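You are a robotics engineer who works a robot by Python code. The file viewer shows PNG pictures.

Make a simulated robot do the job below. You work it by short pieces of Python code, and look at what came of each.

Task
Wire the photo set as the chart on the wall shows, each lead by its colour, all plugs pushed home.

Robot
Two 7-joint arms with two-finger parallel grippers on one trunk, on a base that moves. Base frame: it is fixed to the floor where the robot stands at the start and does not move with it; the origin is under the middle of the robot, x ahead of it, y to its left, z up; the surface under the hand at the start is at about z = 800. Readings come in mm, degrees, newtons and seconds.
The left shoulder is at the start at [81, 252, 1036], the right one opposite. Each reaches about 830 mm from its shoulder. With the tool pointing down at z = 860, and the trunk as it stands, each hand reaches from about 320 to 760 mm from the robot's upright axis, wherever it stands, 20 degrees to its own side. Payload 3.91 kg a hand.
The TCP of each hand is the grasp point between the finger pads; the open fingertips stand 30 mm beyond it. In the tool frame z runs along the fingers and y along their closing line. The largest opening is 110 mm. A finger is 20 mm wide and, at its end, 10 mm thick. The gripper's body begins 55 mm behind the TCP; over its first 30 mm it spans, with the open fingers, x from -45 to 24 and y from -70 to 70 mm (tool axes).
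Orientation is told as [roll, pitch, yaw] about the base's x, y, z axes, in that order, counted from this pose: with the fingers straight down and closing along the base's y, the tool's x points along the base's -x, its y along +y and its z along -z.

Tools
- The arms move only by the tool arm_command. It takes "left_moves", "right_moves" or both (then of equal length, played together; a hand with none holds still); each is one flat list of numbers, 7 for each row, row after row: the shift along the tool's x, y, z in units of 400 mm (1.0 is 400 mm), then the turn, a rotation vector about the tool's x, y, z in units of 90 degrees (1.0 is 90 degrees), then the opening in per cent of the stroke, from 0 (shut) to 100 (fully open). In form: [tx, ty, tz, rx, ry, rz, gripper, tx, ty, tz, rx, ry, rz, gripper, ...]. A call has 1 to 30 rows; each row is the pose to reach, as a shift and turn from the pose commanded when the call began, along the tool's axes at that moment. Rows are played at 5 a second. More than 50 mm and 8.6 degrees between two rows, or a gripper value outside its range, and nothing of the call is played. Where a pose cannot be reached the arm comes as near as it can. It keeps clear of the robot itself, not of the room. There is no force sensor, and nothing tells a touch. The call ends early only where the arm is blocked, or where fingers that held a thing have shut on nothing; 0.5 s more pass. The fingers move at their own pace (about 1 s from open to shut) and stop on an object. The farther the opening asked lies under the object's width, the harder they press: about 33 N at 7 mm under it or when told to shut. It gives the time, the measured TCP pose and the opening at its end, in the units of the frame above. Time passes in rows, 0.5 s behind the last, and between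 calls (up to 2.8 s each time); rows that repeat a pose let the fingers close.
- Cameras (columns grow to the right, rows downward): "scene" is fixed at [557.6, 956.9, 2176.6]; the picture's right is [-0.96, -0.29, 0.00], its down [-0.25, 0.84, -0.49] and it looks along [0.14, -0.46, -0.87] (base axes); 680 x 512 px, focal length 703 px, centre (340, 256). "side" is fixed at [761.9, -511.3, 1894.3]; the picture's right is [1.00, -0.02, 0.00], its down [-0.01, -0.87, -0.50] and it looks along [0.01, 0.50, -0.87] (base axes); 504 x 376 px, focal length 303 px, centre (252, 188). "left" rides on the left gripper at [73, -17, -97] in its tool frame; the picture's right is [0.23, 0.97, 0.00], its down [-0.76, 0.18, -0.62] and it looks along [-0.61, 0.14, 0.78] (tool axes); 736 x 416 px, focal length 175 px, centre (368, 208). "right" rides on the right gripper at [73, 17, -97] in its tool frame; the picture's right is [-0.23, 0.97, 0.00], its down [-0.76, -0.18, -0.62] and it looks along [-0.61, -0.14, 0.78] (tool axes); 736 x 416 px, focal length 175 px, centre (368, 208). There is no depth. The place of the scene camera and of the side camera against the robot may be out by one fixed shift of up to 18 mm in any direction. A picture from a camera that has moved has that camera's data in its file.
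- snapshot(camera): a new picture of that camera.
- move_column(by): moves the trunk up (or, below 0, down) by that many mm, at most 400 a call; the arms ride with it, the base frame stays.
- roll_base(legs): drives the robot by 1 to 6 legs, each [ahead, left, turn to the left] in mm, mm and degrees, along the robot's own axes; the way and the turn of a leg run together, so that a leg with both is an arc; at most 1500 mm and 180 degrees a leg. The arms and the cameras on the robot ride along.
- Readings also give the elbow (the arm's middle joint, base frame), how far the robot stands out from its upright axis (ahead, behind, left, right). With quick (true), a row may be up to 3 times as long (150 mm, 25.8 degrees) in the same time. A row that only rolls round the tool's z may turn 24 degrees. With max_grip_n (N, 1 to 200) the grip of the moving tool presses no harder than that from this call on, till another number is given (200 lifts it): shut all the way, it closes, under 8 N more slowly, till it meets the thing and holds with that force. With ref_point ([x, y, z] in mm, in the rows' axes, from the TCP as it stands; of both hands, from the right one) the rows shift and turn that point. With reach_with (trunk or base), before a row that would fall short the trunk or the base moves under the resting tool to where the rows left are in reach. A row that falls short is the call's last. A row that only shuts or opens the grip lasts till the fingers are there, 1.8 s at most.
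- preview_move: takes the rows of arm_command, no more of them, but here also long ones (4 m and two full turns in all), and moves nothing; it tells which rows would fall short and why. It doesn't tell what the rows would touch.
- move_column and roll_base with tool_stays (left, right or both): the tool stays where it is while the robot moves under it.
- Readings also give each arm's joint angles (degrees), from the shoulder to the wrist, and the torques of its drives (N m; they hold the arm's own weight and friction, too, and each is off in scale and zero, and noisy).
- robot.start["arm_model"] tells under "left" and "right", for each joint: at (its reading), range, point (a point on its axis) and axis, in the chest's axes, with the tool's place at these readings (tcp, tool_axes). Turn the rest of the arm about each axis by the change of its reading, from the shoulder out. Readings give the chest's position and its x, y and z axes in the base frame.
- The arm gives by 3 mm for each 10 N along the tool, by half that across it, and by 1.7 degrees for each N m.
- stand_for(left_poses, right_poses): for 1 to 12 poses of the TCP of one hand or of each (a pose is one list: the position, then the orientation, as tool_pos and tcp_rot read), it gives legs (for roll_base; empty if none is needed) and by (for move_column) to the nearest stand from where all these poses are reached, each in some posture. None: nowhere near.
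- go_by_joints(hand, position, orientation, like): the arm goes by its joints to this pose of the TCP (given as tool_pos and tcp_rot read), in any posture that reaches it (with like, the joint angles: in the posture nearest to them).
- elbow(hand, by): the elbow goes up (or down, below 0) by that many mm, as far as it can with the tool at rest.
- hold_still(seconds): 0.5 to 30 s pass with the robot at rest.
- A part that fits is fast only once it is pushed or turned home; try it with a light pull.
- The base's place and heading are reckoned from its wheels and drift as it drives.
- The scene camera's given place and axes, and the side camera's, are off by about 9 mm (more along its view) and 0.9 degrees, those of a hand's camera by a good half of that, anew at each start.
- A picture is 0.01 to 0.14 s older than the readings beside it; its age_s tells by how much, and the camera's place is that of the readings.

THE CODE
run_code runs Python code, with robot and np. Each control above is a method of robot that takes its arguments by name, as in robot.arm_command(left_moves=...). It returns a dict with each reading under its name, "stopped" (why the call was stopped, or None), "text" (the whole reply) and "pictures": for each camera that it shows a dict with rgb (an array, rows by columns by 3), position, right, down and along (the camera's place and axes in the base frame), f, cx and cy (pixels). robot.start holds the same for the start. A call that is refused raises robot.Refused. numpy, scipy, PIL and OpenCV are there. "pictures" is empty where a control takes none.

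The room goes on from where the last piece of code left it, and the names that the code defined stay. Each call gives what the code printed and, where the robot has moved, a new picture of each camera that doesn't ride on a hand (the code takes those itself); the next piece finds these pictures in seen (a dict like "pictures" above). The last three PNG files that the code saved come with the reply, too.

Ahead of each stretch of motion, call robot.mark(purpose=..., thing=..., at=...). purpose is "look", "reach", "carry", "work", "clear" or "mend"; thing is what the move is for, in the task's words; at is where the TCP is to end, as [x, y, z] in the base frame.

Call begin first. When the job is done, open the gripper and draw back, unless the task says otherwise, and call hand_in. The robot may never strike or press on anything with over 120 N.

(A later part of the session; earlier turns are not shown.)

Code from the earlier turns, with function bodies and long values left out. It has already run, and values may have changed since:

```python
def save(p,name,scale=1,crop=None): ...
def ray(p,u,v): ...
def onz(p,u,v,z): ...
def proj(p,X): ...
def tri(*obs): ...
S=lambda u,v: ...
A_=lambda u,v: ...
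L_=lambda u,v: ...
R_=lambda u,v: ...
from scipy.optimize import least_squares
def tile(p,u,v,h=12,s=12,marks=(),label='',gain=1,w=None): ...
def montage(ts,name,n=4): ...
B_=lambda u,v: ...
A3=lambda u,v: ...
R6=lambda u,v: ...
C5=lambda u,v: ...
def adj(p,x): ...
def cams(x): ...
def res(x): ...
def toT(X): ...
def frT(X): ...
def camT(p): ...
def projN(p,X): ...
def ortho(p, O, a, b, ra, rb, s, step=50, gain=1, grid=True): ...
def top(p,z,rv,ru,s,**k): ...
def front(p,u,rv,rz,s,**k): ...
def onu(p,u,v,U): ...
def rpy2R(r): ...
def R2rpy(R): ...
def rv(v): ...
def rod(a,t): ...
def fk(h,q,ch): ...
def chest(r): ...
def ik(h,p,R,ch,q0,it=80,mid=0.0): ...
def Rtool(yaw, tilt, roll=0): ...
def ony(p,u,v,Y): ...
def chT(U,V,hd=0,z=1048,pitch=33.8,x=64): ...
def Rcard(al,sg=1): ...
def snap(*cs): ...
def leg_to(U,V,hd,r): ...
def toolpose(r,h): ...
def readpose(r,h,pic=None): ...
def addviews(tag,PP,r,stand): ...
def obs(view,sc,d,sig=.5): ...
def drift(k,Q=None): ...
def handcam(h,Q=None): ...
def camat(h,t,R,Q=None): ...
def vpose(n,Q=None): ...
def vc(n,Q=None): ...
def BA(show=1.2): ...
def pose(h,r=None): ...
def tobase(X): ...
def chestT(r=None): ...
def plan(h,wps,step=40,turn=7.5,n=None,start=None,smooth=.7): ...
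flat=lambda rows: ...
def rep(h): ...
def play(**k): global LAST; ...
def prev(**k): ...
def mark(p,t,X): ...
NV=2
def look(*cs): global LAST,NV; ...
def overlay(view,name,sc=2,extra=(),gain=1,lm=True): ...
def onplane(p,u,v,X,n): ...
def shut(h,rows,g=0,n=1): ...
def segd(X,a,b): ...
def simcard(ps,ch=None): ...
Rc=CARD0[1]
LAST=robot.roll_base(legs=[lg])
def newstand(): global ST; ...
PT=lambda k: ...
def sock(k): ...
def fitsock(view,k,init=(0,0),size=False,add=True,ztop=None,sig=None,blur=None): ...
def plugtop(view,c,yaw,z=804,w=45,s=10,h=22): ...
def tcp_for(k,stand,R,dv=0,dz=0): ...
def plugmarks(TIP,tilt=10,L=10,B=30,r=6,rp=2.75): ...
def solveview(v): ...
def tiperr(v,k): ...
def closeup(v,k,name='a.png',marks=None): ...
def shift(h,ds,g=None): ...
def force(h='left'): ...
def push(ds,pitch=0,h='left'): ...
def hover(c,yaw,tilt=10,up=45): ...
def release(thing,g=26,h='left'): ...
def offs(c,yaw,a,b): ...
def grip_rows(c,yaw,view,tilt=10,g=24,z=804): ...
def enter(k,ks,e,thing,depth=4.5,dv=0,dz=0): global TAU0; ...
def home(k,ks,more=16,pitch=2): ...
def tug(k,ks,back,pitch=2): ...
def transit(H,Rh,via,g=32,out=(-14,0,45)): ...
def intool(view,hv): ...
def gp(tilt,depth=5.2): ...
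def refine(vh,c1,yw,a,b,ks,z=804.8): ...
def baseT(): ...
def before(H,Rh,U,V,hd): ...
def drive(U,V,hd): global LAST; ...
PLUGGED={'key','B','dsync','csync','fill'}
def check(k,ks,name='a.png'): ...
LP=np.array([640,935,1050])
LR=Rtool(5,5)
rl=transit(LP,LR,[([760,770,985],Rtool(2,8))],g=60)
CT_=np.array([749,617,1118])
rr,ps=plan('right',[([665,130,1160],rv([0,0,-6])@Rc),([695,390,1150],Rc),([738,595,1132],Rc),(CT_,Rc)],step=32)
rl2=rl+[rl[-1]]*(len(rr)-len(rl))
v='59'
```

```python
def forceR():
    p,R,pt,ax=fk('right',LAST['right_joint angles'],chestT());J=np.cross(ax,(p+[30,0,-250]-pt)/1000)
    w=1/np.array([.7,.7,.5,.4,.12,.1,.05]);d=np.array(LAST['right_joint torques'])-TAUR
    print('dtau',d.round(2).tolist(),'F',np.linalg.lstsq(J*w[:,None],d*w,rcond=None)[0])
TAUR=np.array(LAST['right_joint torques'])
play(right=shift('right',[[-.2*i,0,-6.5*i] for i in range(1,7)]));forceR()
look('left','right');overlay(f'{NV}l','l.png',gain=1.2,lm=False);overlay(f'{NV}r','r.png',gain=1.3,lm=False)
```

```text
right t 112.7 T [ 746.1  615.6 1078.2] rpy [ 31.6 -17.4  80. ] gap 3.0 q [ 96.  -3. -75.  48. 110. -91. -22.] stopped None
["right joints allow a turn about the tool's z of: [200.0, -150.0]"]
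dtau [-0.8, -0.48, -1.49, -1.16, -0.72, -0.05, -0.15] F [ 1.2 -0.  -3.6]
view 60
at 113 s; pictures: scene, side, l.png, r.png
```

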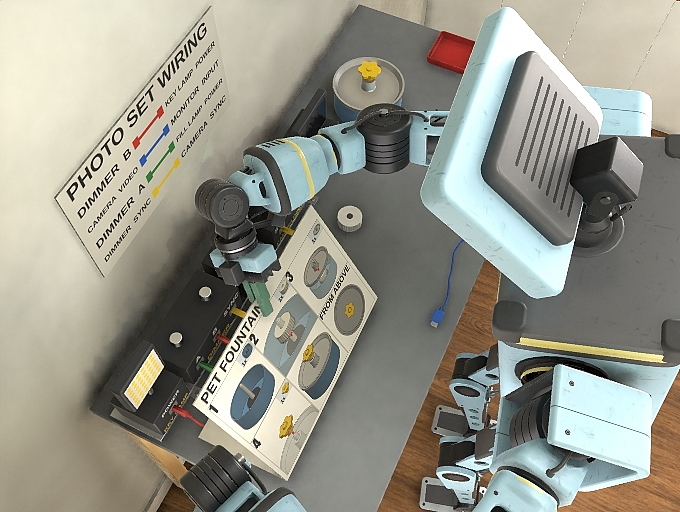

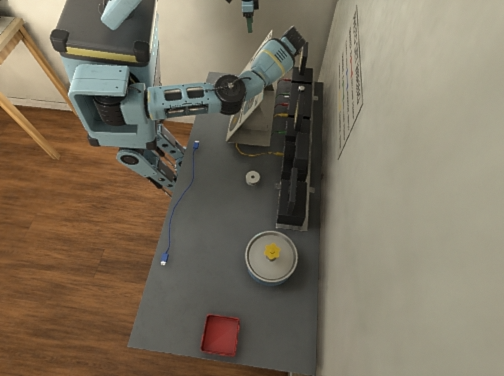

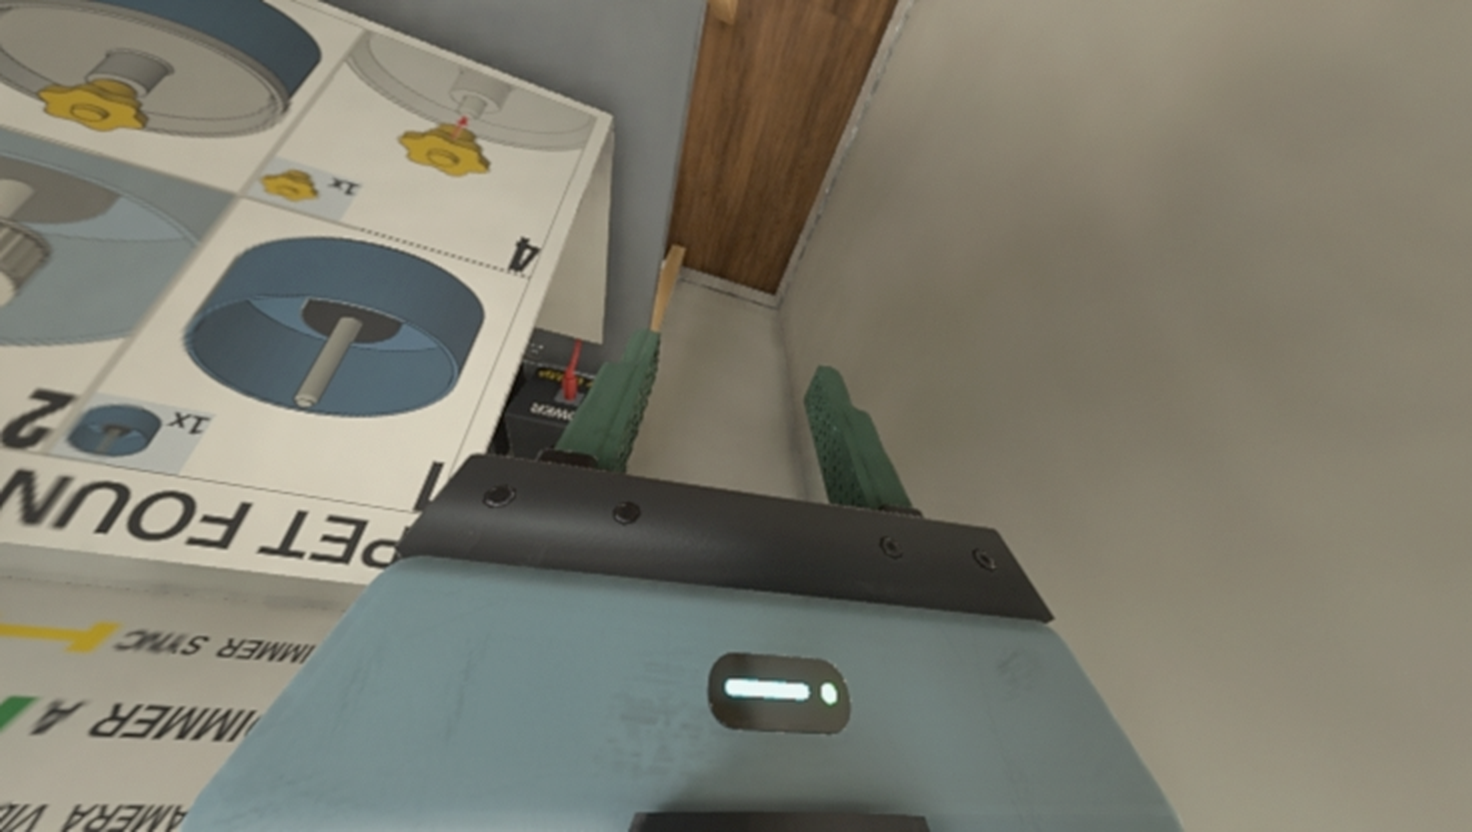

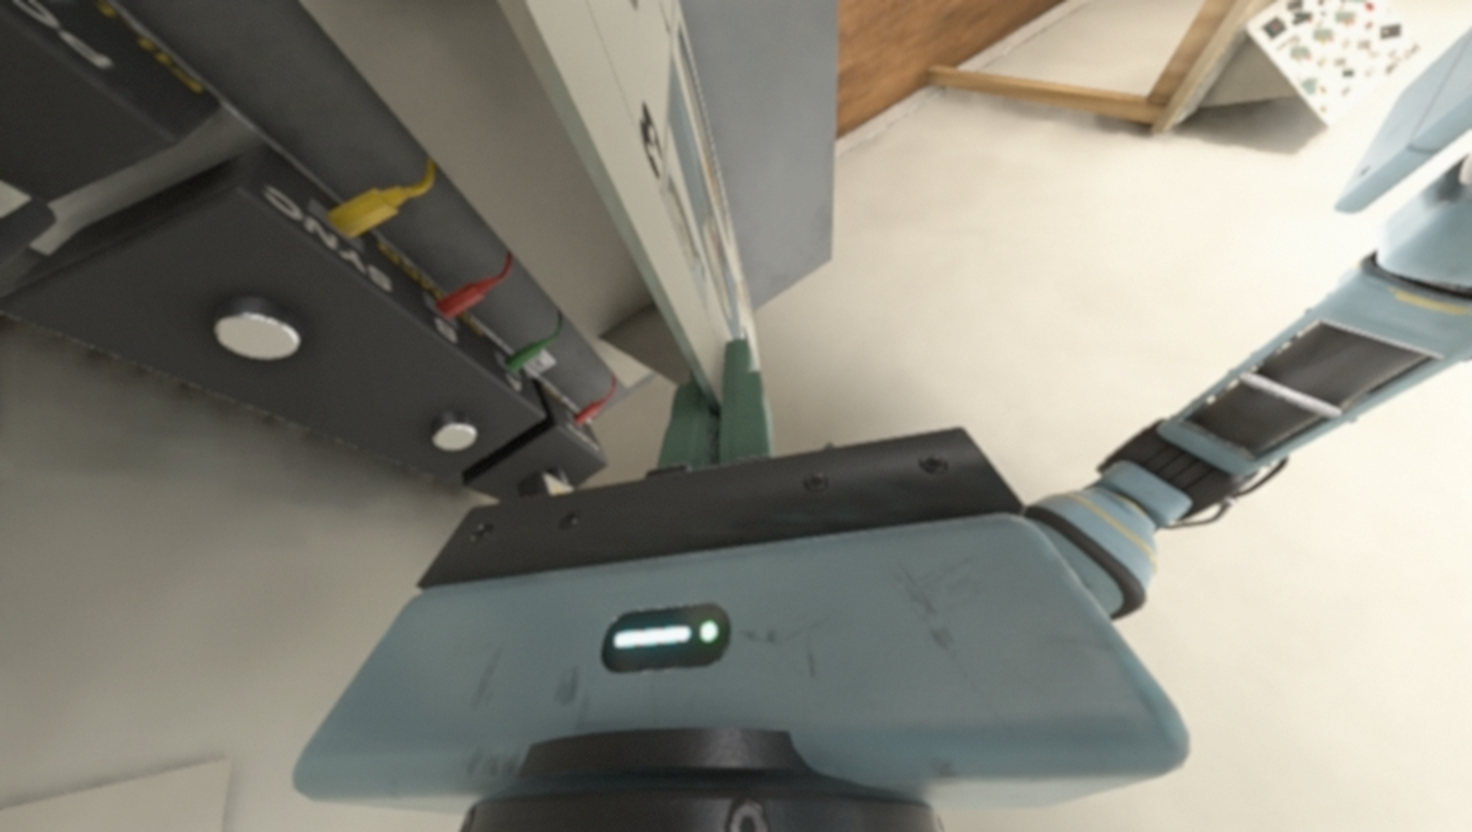

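```python
play(right=shift('right',[[.7*i,.2*i,-3.75*i] for i in range(1,5)]));forceR()
look('left','right','scene','side');overlay(f'{NV}l','l.png',gain=1.2,lm=False);overlay(f'{NV}r','r.png',gain=1.3,lm=False)
```

```text
right t 113.9 T [ 749.2  619.  1063.3] rpy [ 31.6 -17.4  80. ] gap 3.0 q [ 95.  -3. -77.  46. 111. -90. -24.] stopped None
["right joints allow a turn about the tool's z of: [200.0, -150.0]"]
dtau [-1.48, 1.03, -2.48, -0.78, -1.02, 0.14, -0.06] F [ 1.6 -0.2 -5.3]
view 61
at 114 s; pictures: scene, side, l.png, r.png
```

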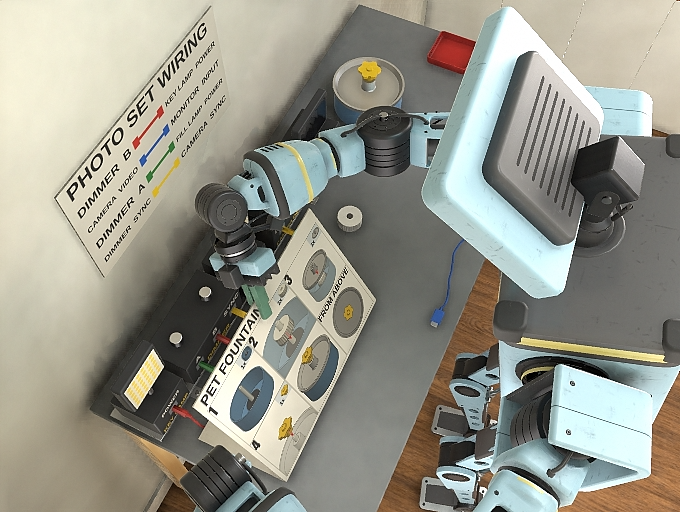

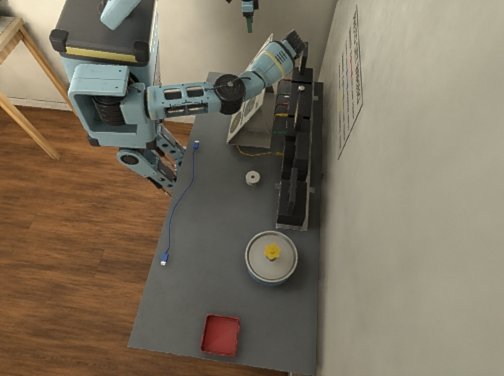

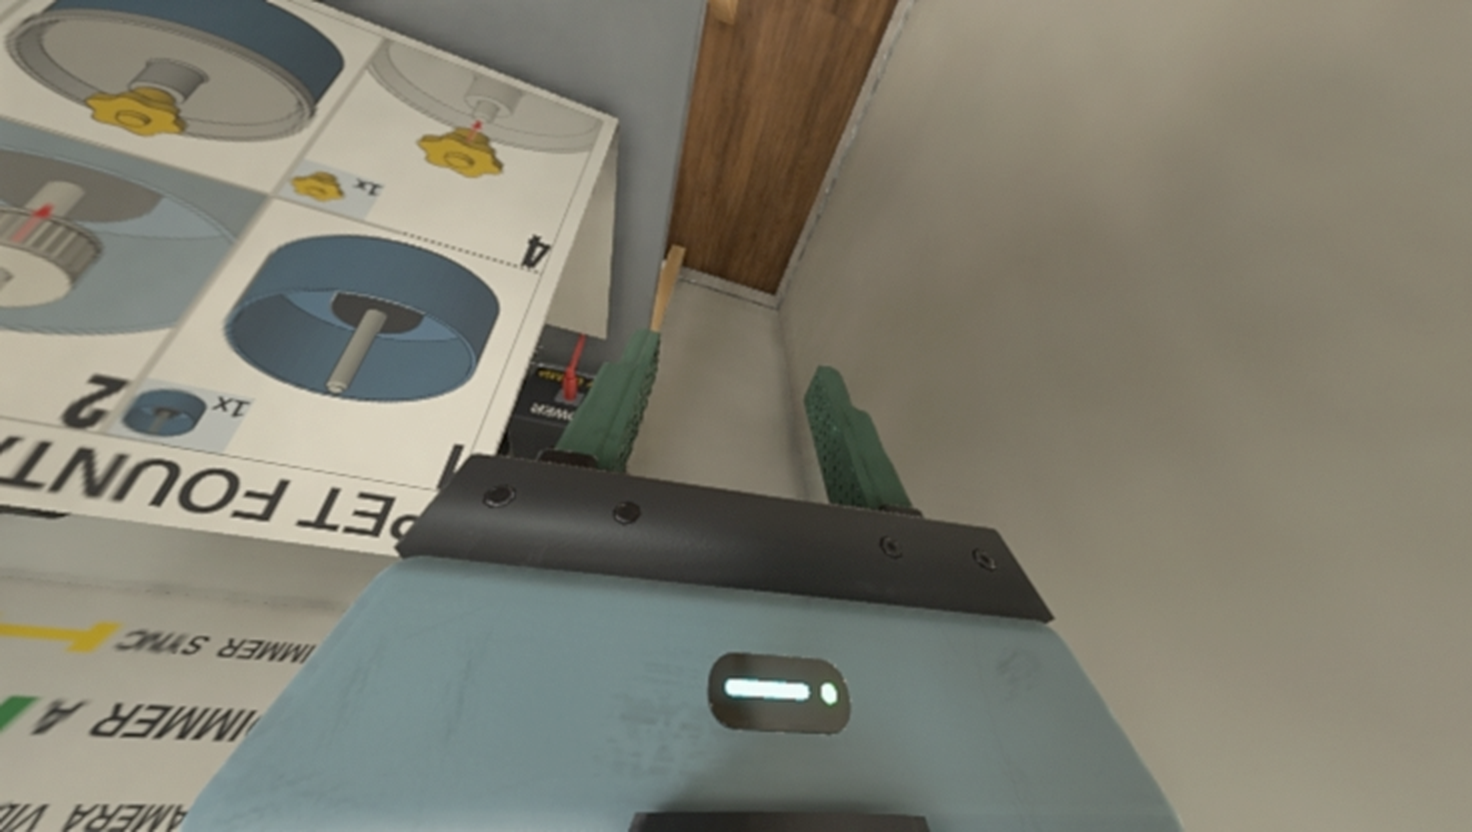

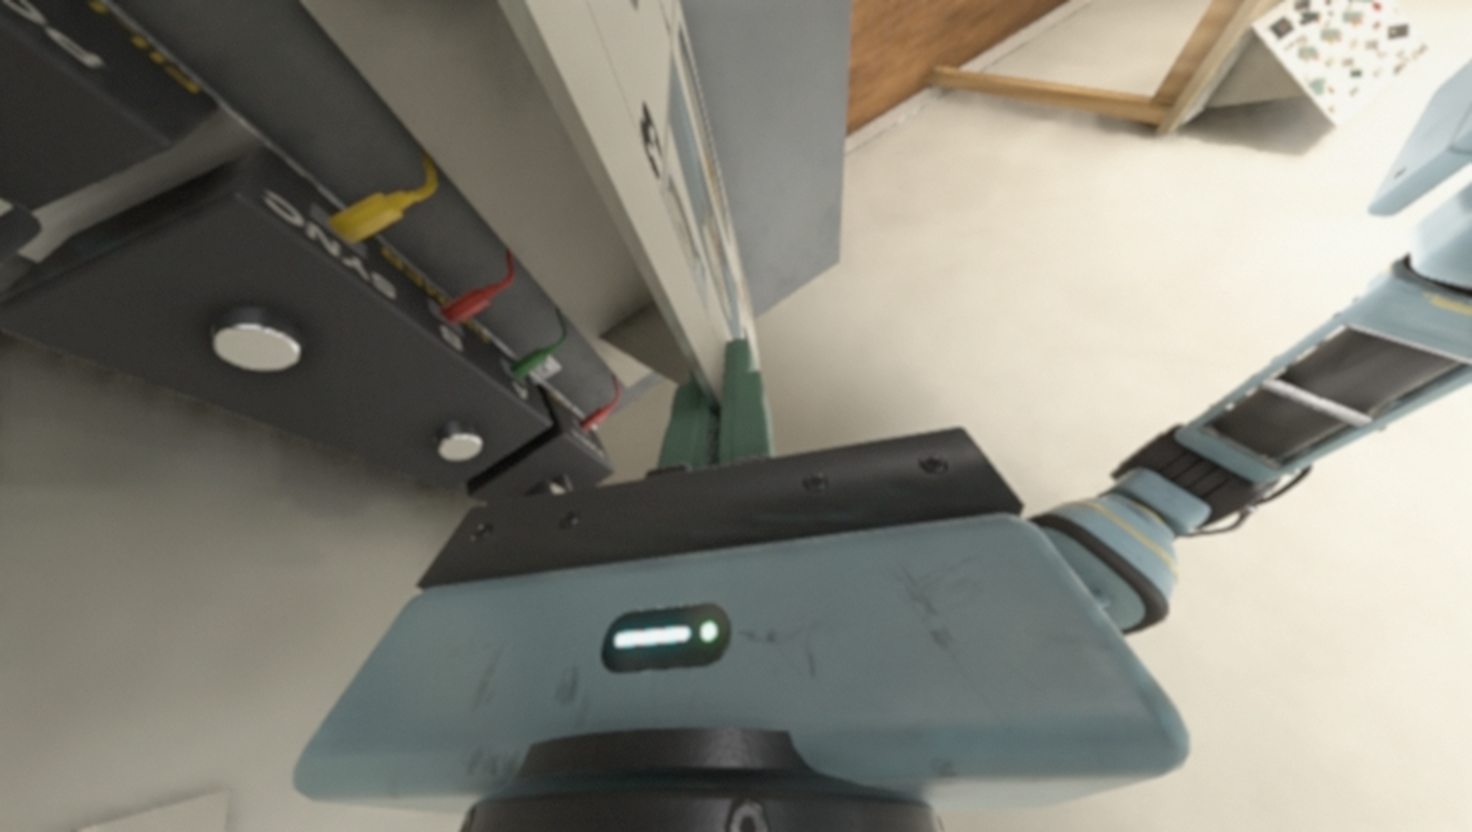

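```python
mark('clear','card, back in its place',pose('right')[0])
r0=shift('right',[[.5,0,-1.5]])[0]
play(right=[r0,r0[:6]+[14],r0[:6]+[28],r0[:6]+[45]])
look('left','right','scene','side');overlay(f'{NV}l','l.png',gain=1.2,lm=False);overlay(f'{NV}r','r.png',gain=1.3,lm=False)
save(vc(f'{NV}scene'),'a.png',4,(140,190,400,500))
```

```text
right t 115.4 T [ 750.1  618.3 1061.8] rpy [ 31.  -17.3  80. ] gap 49.4 q [ 95.  -3. -77.  46. 110. -90. -24.] stopped None
["right joints allow a turn about the tool's z of: [200.0, -150.0]"]
view 62
at 115 s; pictures: scene, side, l.png, r.png, a.png
```

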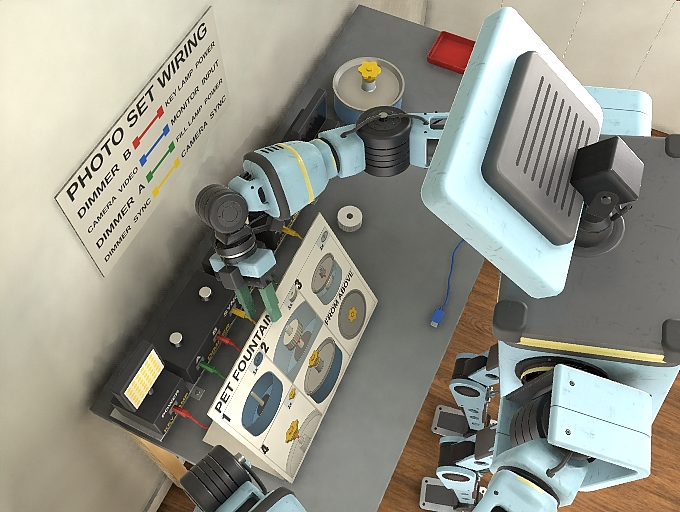

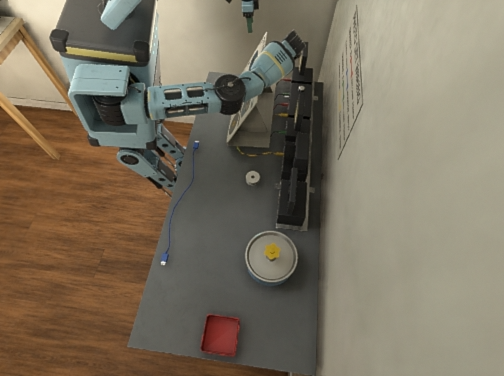

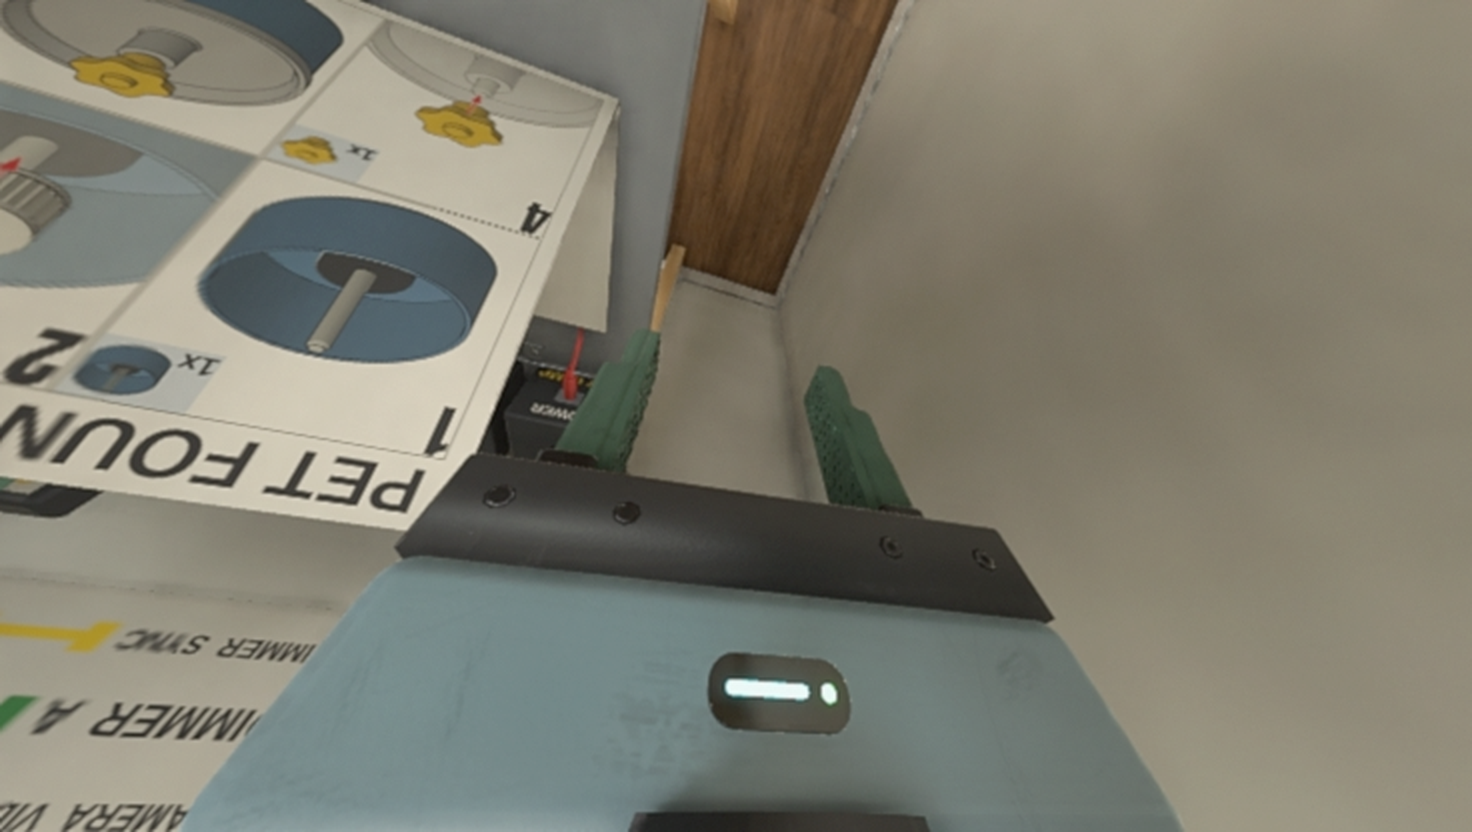

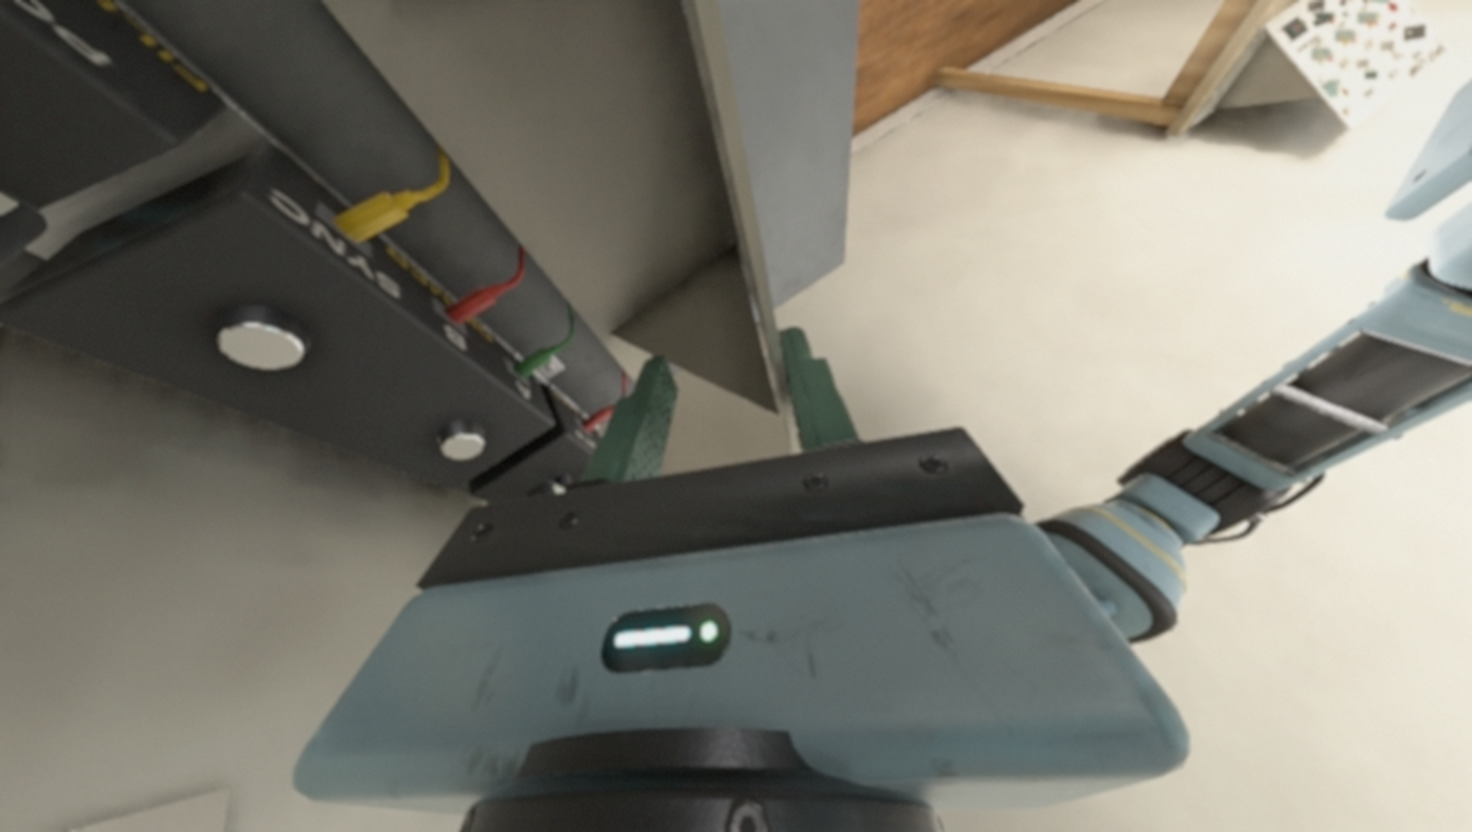

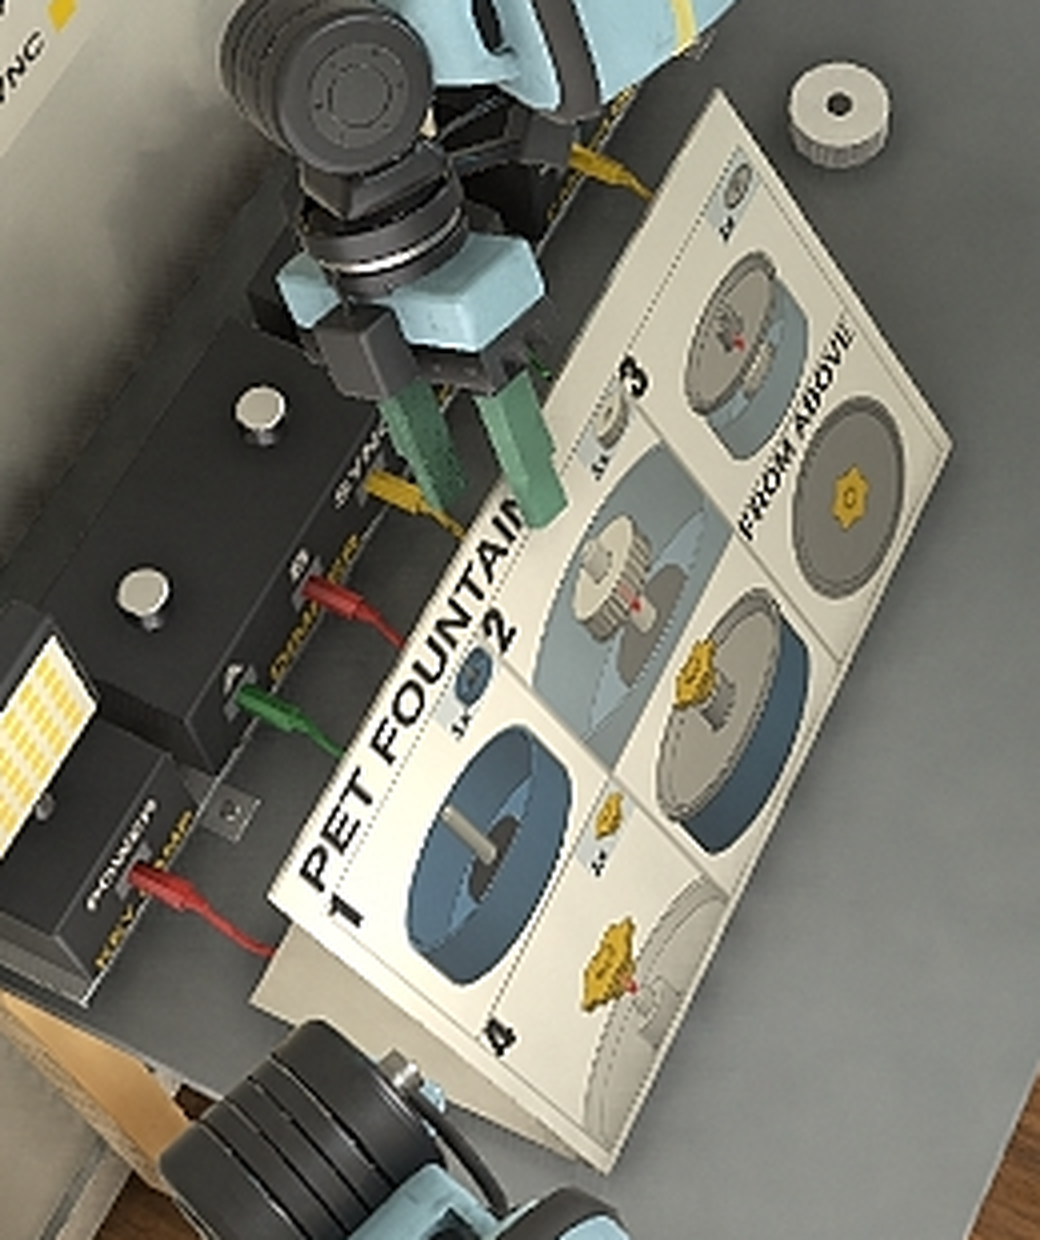

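```python
CM={'tl':[786.5,829,1063],'tr':[787,409,1063],'bl':[636.5,828.5,803.5],'br':[637,408.5,803.5],'fl':[830,828.5,800],'fr':[830,408.5,800],'cf':list(PT('cardflower'))}
CM={k:np.array(v,float) for k,v in CM.items()}
def cardfit(O):
    c0=np.array([722,618.5,878.])
    def f(x): return np.concatenate([proj(vc(v),rv(x[3:])@(CM[k]-c0)+c0+x[:3])-[a,b] for v,k,a,b in O])
    s=least_squares(f,np.zeros(6));x=s.x;print('shift',x[:3],'turn',x[3:],'res',s.fun.round(1))
    for n,X in(('com',c0),('foot centre',[733,618.5,799]),('front edge',[637,618.5,799]),('box centre',[733,618.5,931]),('board centre',[712,618.5,932]),('top',[787,618.5,1063]),('back edge',[830,618.5,799])):
        d=rv(x[3:])@(np.array(X)-c0)+c0+x[:3]-X;print('  ',n,d,np.linalg.norm(d).round(1))
    return x
cardfit([('0scene','tl',*C5(484,848)[1:]),('0scene','tr',*S(738,512)[1:]),('0scene','br',*S(908,738)[1:]),('0scene','bl',*C5(958,1224)[1:]),('0scene','fl',*C5(524,1005)[1:]),('0scene','cf',*S(836,769)[1:]),('0side','tl',*B_(607,100)[1:]),('0side','br',*B_(139,1200)[1:]),('0side','fr',*B_(568,1257)[1:]),('2l','bl',379,126.5)])
Z=lambda a,b:(140+a/4,190+b/4)
x=cardfit([('62scene','tl',*Z(267,897)),('62scene','tr',*Z(718,88)),('62scene','br',*Z(955,443)),('62scene','bl',*Z(609,1174)),('62scene','fl',*Z(249,1000)),('62scene','cf',*Z(850,498)),('62l','bl',309.5,49.5),('62l','fl',303.3,166.3)])
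save(vc('62side'),'a.png',10,(215,25,335,165));tile(vc('62r'),385,190,40,10,gain=1.4).save('b.png')
```

```text
shift [ 0.  -0.4  0.1] turn [-0.2 -0.  -0.1] res [ 0.   0.1 -0.2 -0.  -0.2  0.2 -0.2 -0.4  0.1  0.3  0.8 -0.4 -0.1  0.3
 -0.1  0.3  0.2 -0.2  0.3  0.4]
   com [ 0.  -0.4  0.1] 0.4
   foot centre [ 0.  -0.6  0.1] 0.6
   front edge [ 0.  -0.5  0.1] 0.5
   box centre [ 0.  -0.2  0.1] 0.2
   board centre [ 0.  -0.2  0.1] 0.2
   top [0.  0.1 0.1] 0.2
   back edge [ 0.  -0.8  0.1] 0.8
shift [-44.8  -0.1   7.5] turn [-0.2 -3.4  1. ] res [ 0.3 -0.1 -0.5  0.1 -0.2  0.1  0.1  0.3  0.3  0.3  0.9 -0.7  0.2  0.5
 -0.3  0.1]
   com [-44.8  -0.1   7.5] 45.4
   foot centre [-40.1  -0.1   8.3] 41.0
   front edge [-40.   -1.8   2.6] 40.1
   box centre [-47.9   0.3   8. ] 48.6
   board centre [-47.9  -0.1   6.8] 48.4
   top [-55.7   1.6  11. ] 56.8
   back edge [-40.3   1.7  14. ] 42.7
at 115 s; pictures: a.png, b.png
```

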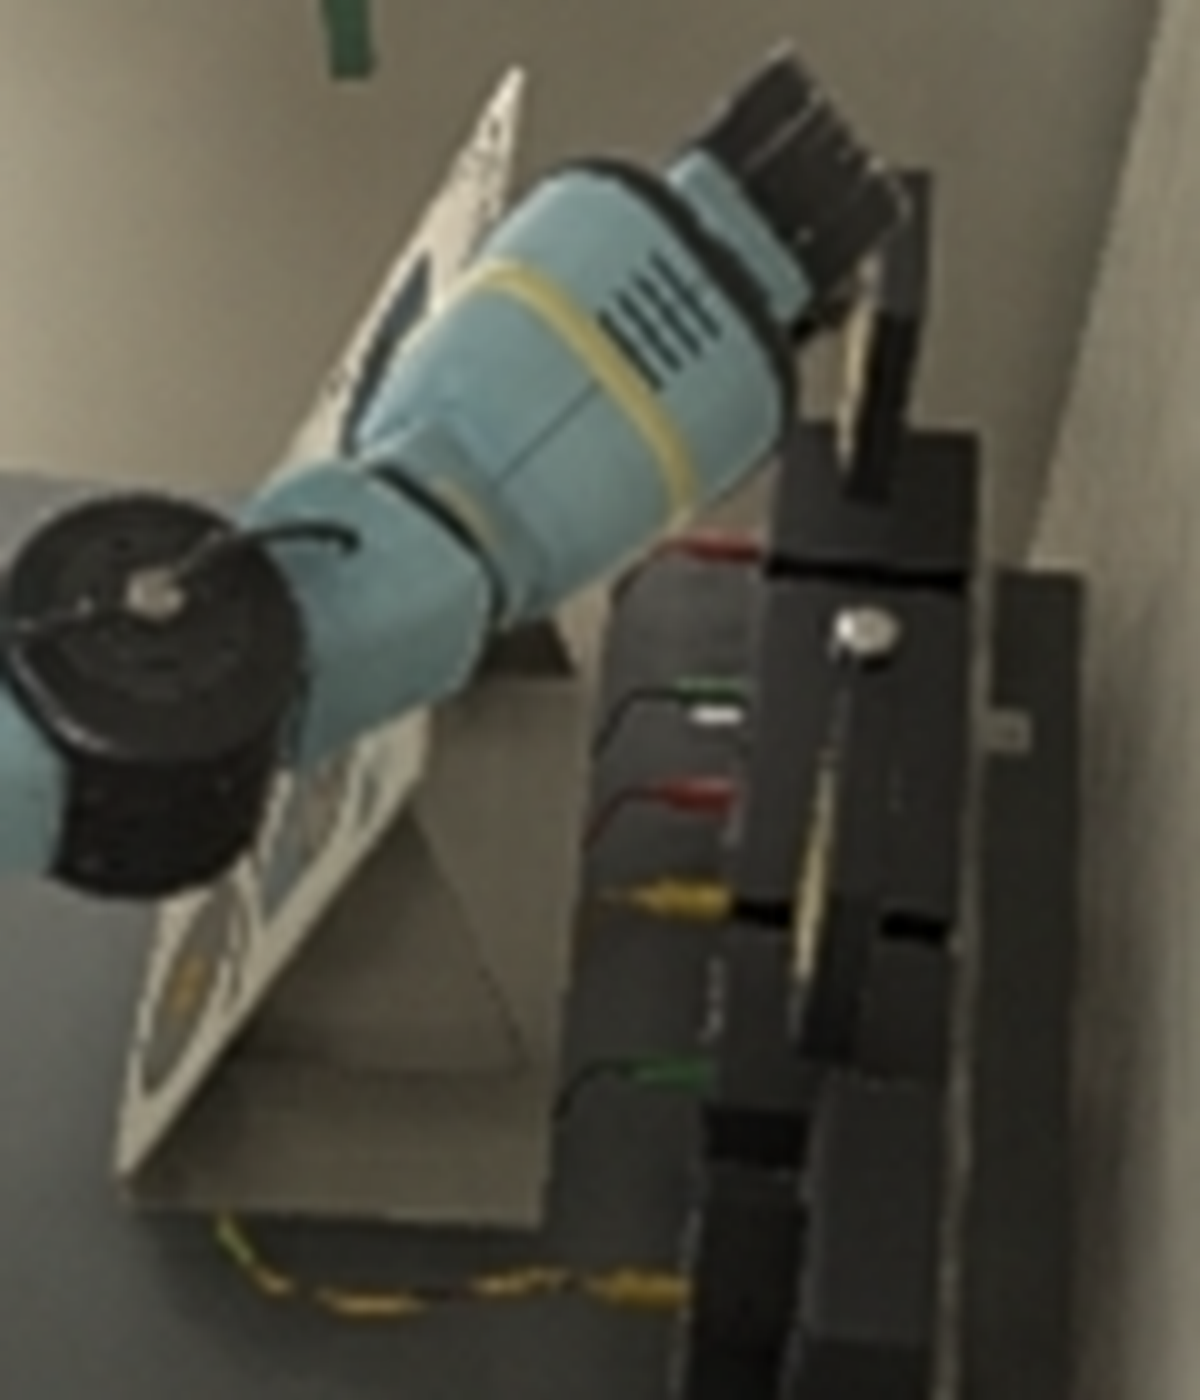

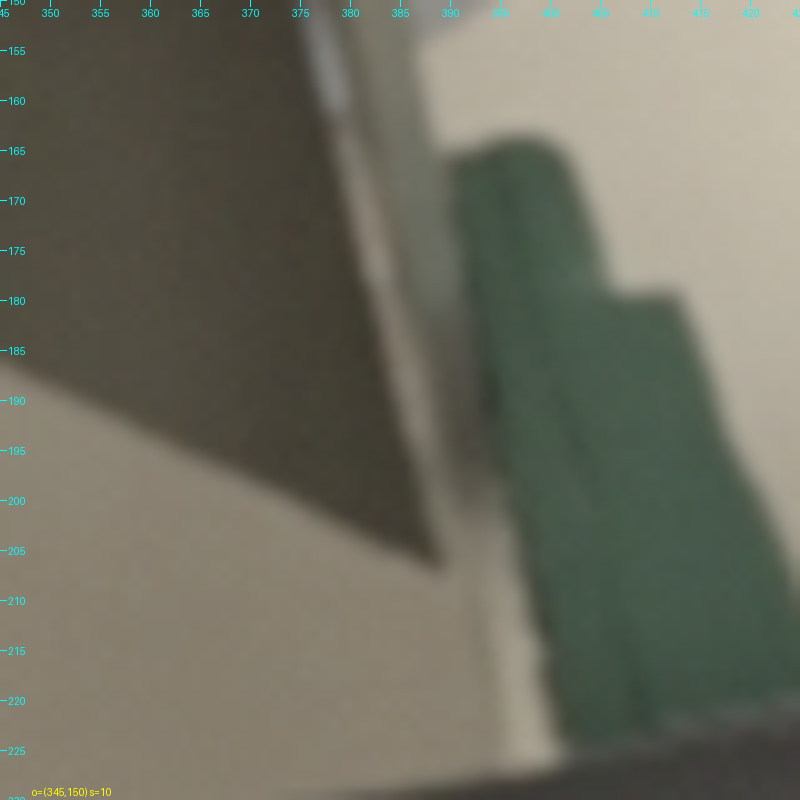

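```python
print('gussets',onz(vc('62side'),215+52.5,25+106.8,814),onz(vc('62r'),306,166,814))
mark('mend','card, back to its place',pose('right')[0])
play(right=[[0]*6+[g] for g in(34,23,12,0)])
look('left','right','scene','side');overlay(f'{NV}l','l.png',gain=1.2,lm=False);overlay(f'{NV}r','r.png',gain=1.3,lm=False)
save(vc(f'{NV}scene'),'a.png',4,(140,190,400,500))
rr,ps=plan('right',[([735,620,1105],Rc),([610,626,1092],Rc),([578,627,1070],Rc)],step=25)
simcard(ps);prev(right=rr)
```

```text
gussets [777.3 496.  814. ] [773.4 747.2 814. ]
right t 117.2 T [ 749.9  617.8 1062.3] rpy [ 31.5 -17.5  79.7] gap 2.7 q [ 95.  -3. -77.  46. 110. -90. -24.] stopped None
["right joints allow a turn about the tool's z of: [200.0, -150.0]"]
view 63
[ 746.  618. 1072.] [ 96.  -3. -77.  48. 111. -90. -22.] 0 elb [ 660.  300. 1206.] fore 137 upper 192 fount 406 Umax 794.0
[ 738.  619. 1090.] [ 97.  -2. -76.  51. 111. -90. -19.] 0 elb [ 662.  295. 1213.] fore 130 upper 184 fount 407 Umax 786.0
[ 722.  621. 1101.] [ 97.  -0. -76.  56. 112. -90. -15.] 0 elb [ 665.  286. 1215.] fore 125 upper 177 fount 410 Umax 770.0
[ 700.  622. 1101.] [ 96.   1. -76.  63. 112. -87. -10.] 0 elb [ 668.  276. 1211.] fore 124 upper 176 fount 415 Umax 748.0
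[ 676.  623. 1099.] [ 95.   3. -76.  70. 111. -85.  -6.] 0 elb [ 669.  268. 1206.] fore 126 upper 178 fount 422 Umax 724.0
[ 651.  624. 1096.] [ 95.   4. -77.  76. 110. -83.  -2.] 0 elb [ 670.  262. 1202.] fore 130 upper 183 fount 430 Umax 699.0
[ 627.  625. 1093.] [ 94.   5. -78.  81. 109. -80.   3.] 0 elb [ 670.  259. 1198.] fore 136 upper 190 fount 438 Umax 675.0
[ 605.  626. 1086.] [ 93.   5. -78.  86. 108. -78.   6.] 0 elb [ 670.  257. 1193.] fore 143 upper 199 fount 447 Umax 653.0
[ 587.  627. 1076.] [ 92.   5. -80.  89. 107. -76.   9.] 0 elb [ 669.  256. 1187.] fore 149 upper 206 fount 454 Umax 635.0
[ 578.  627. 1070.] [ 92.   5. -80.  91. 106. -75.  10.] 0 elb [ 669.  256. 1183.] fore 153 upper 210 fount 458 Umax 626.0
{'right': 10} every row is in reach
at 117 s; pictures: scene, side, l.png, r.png, a.png
```

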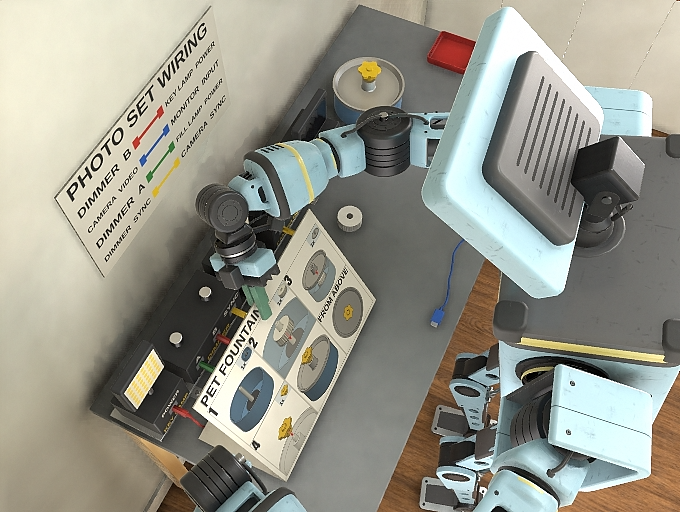

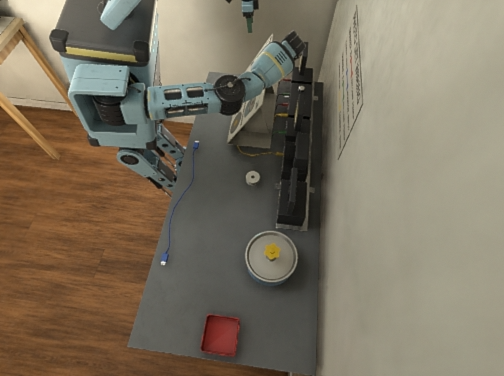

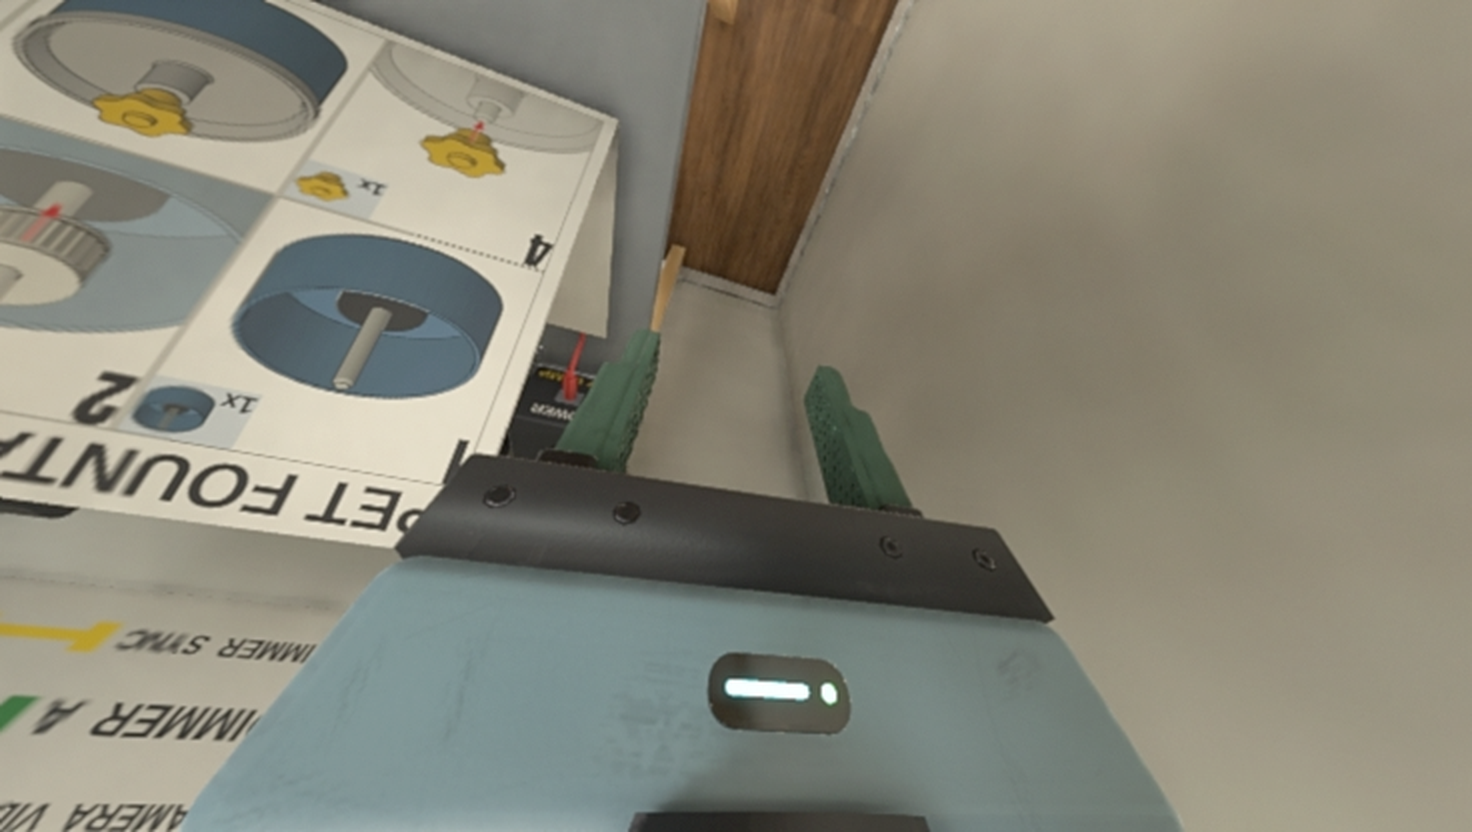

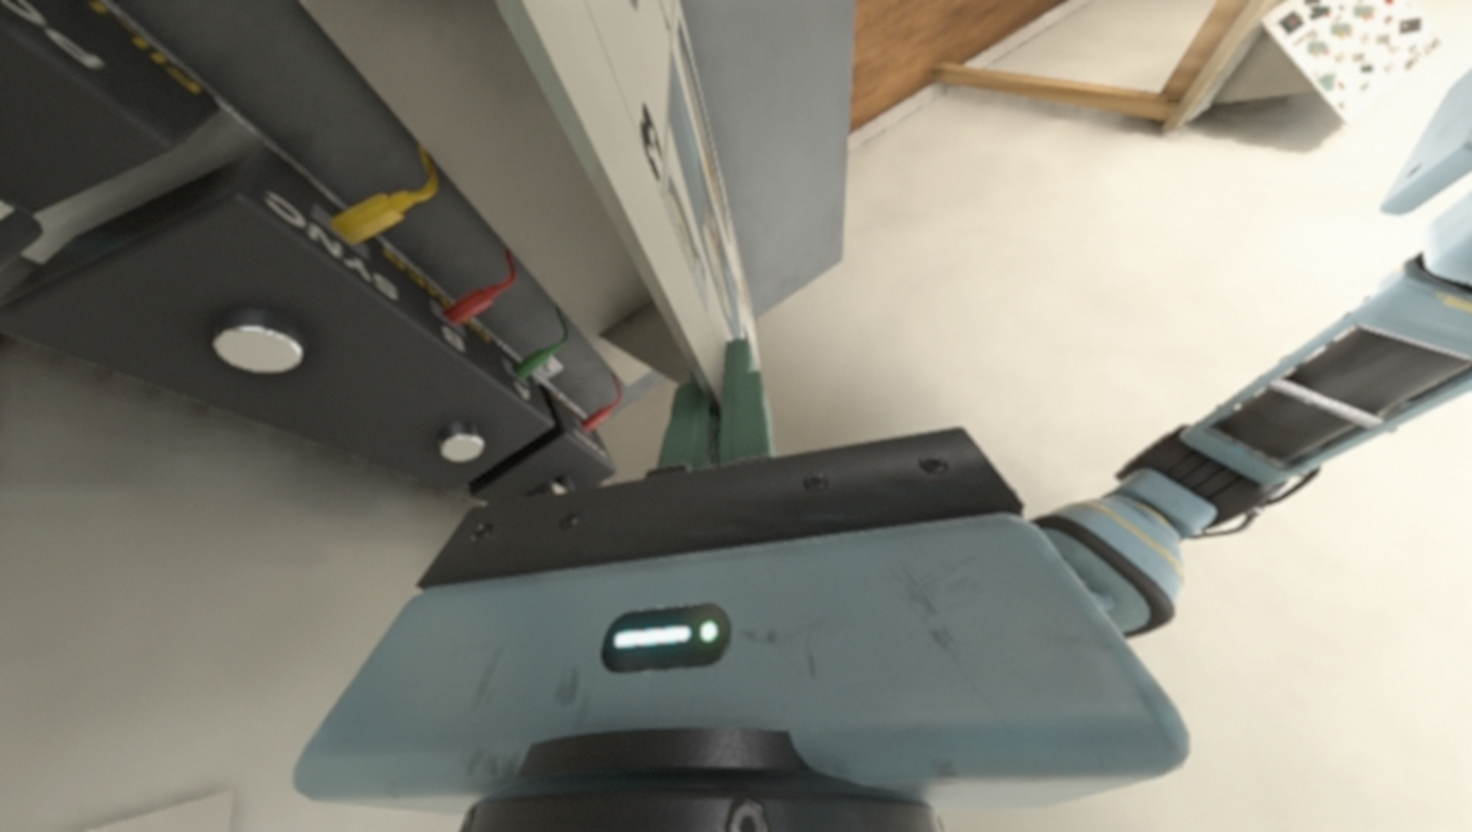

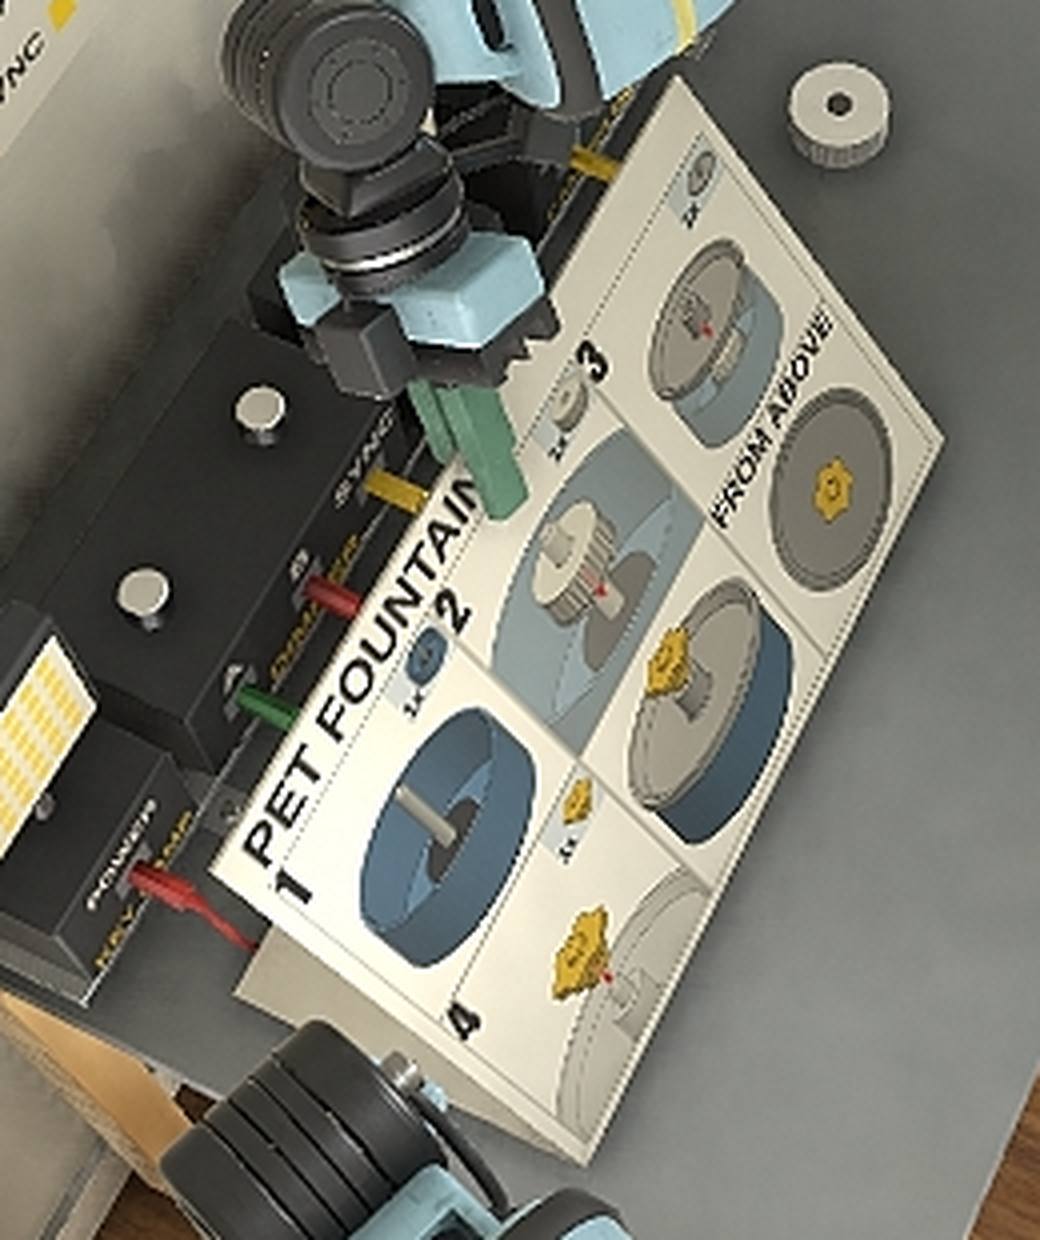

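```python
rr,ps=plan('right',[([738,619,1105],Rc),([612,625,1092],Rc),([580,626,1070],Rc)],step=25)
mark('mend','card, back to its place',[580,626,1055])
play(right=rr);TAUR=np.array(LAST['right_joint torques']);print(TAUR)
look('left','right','scene','side');overlay(f'{NV}l','l.png',gain=1.2,lm=False);overlay(f'{NV}r','r.png',gain=1.3,lm=False)
montage([top(vc(f'{NV}scene'),802,(880,300),(880,400),1.5),top(vc(f'{NV}side'),802,(880,300),(880,400),1.5,gain=1.3)],'c.png',2)
```

```text
right t 119.8 T [ 580.   627.2 1068.8] rpy [ 30.9 -17.1  80.1] gap 2.7 q [ 92.   5. -81.  91. 106. -75.  10.] stopped None
["right joints allow a turn about the tool's z of: [190.0, -180.0]"]
[22.9 -1.1 12.9  0.8  0.7  0.2  0. ]
view 64
at 120 s; pictures: scene, side, l.png, r.png, c.png
```

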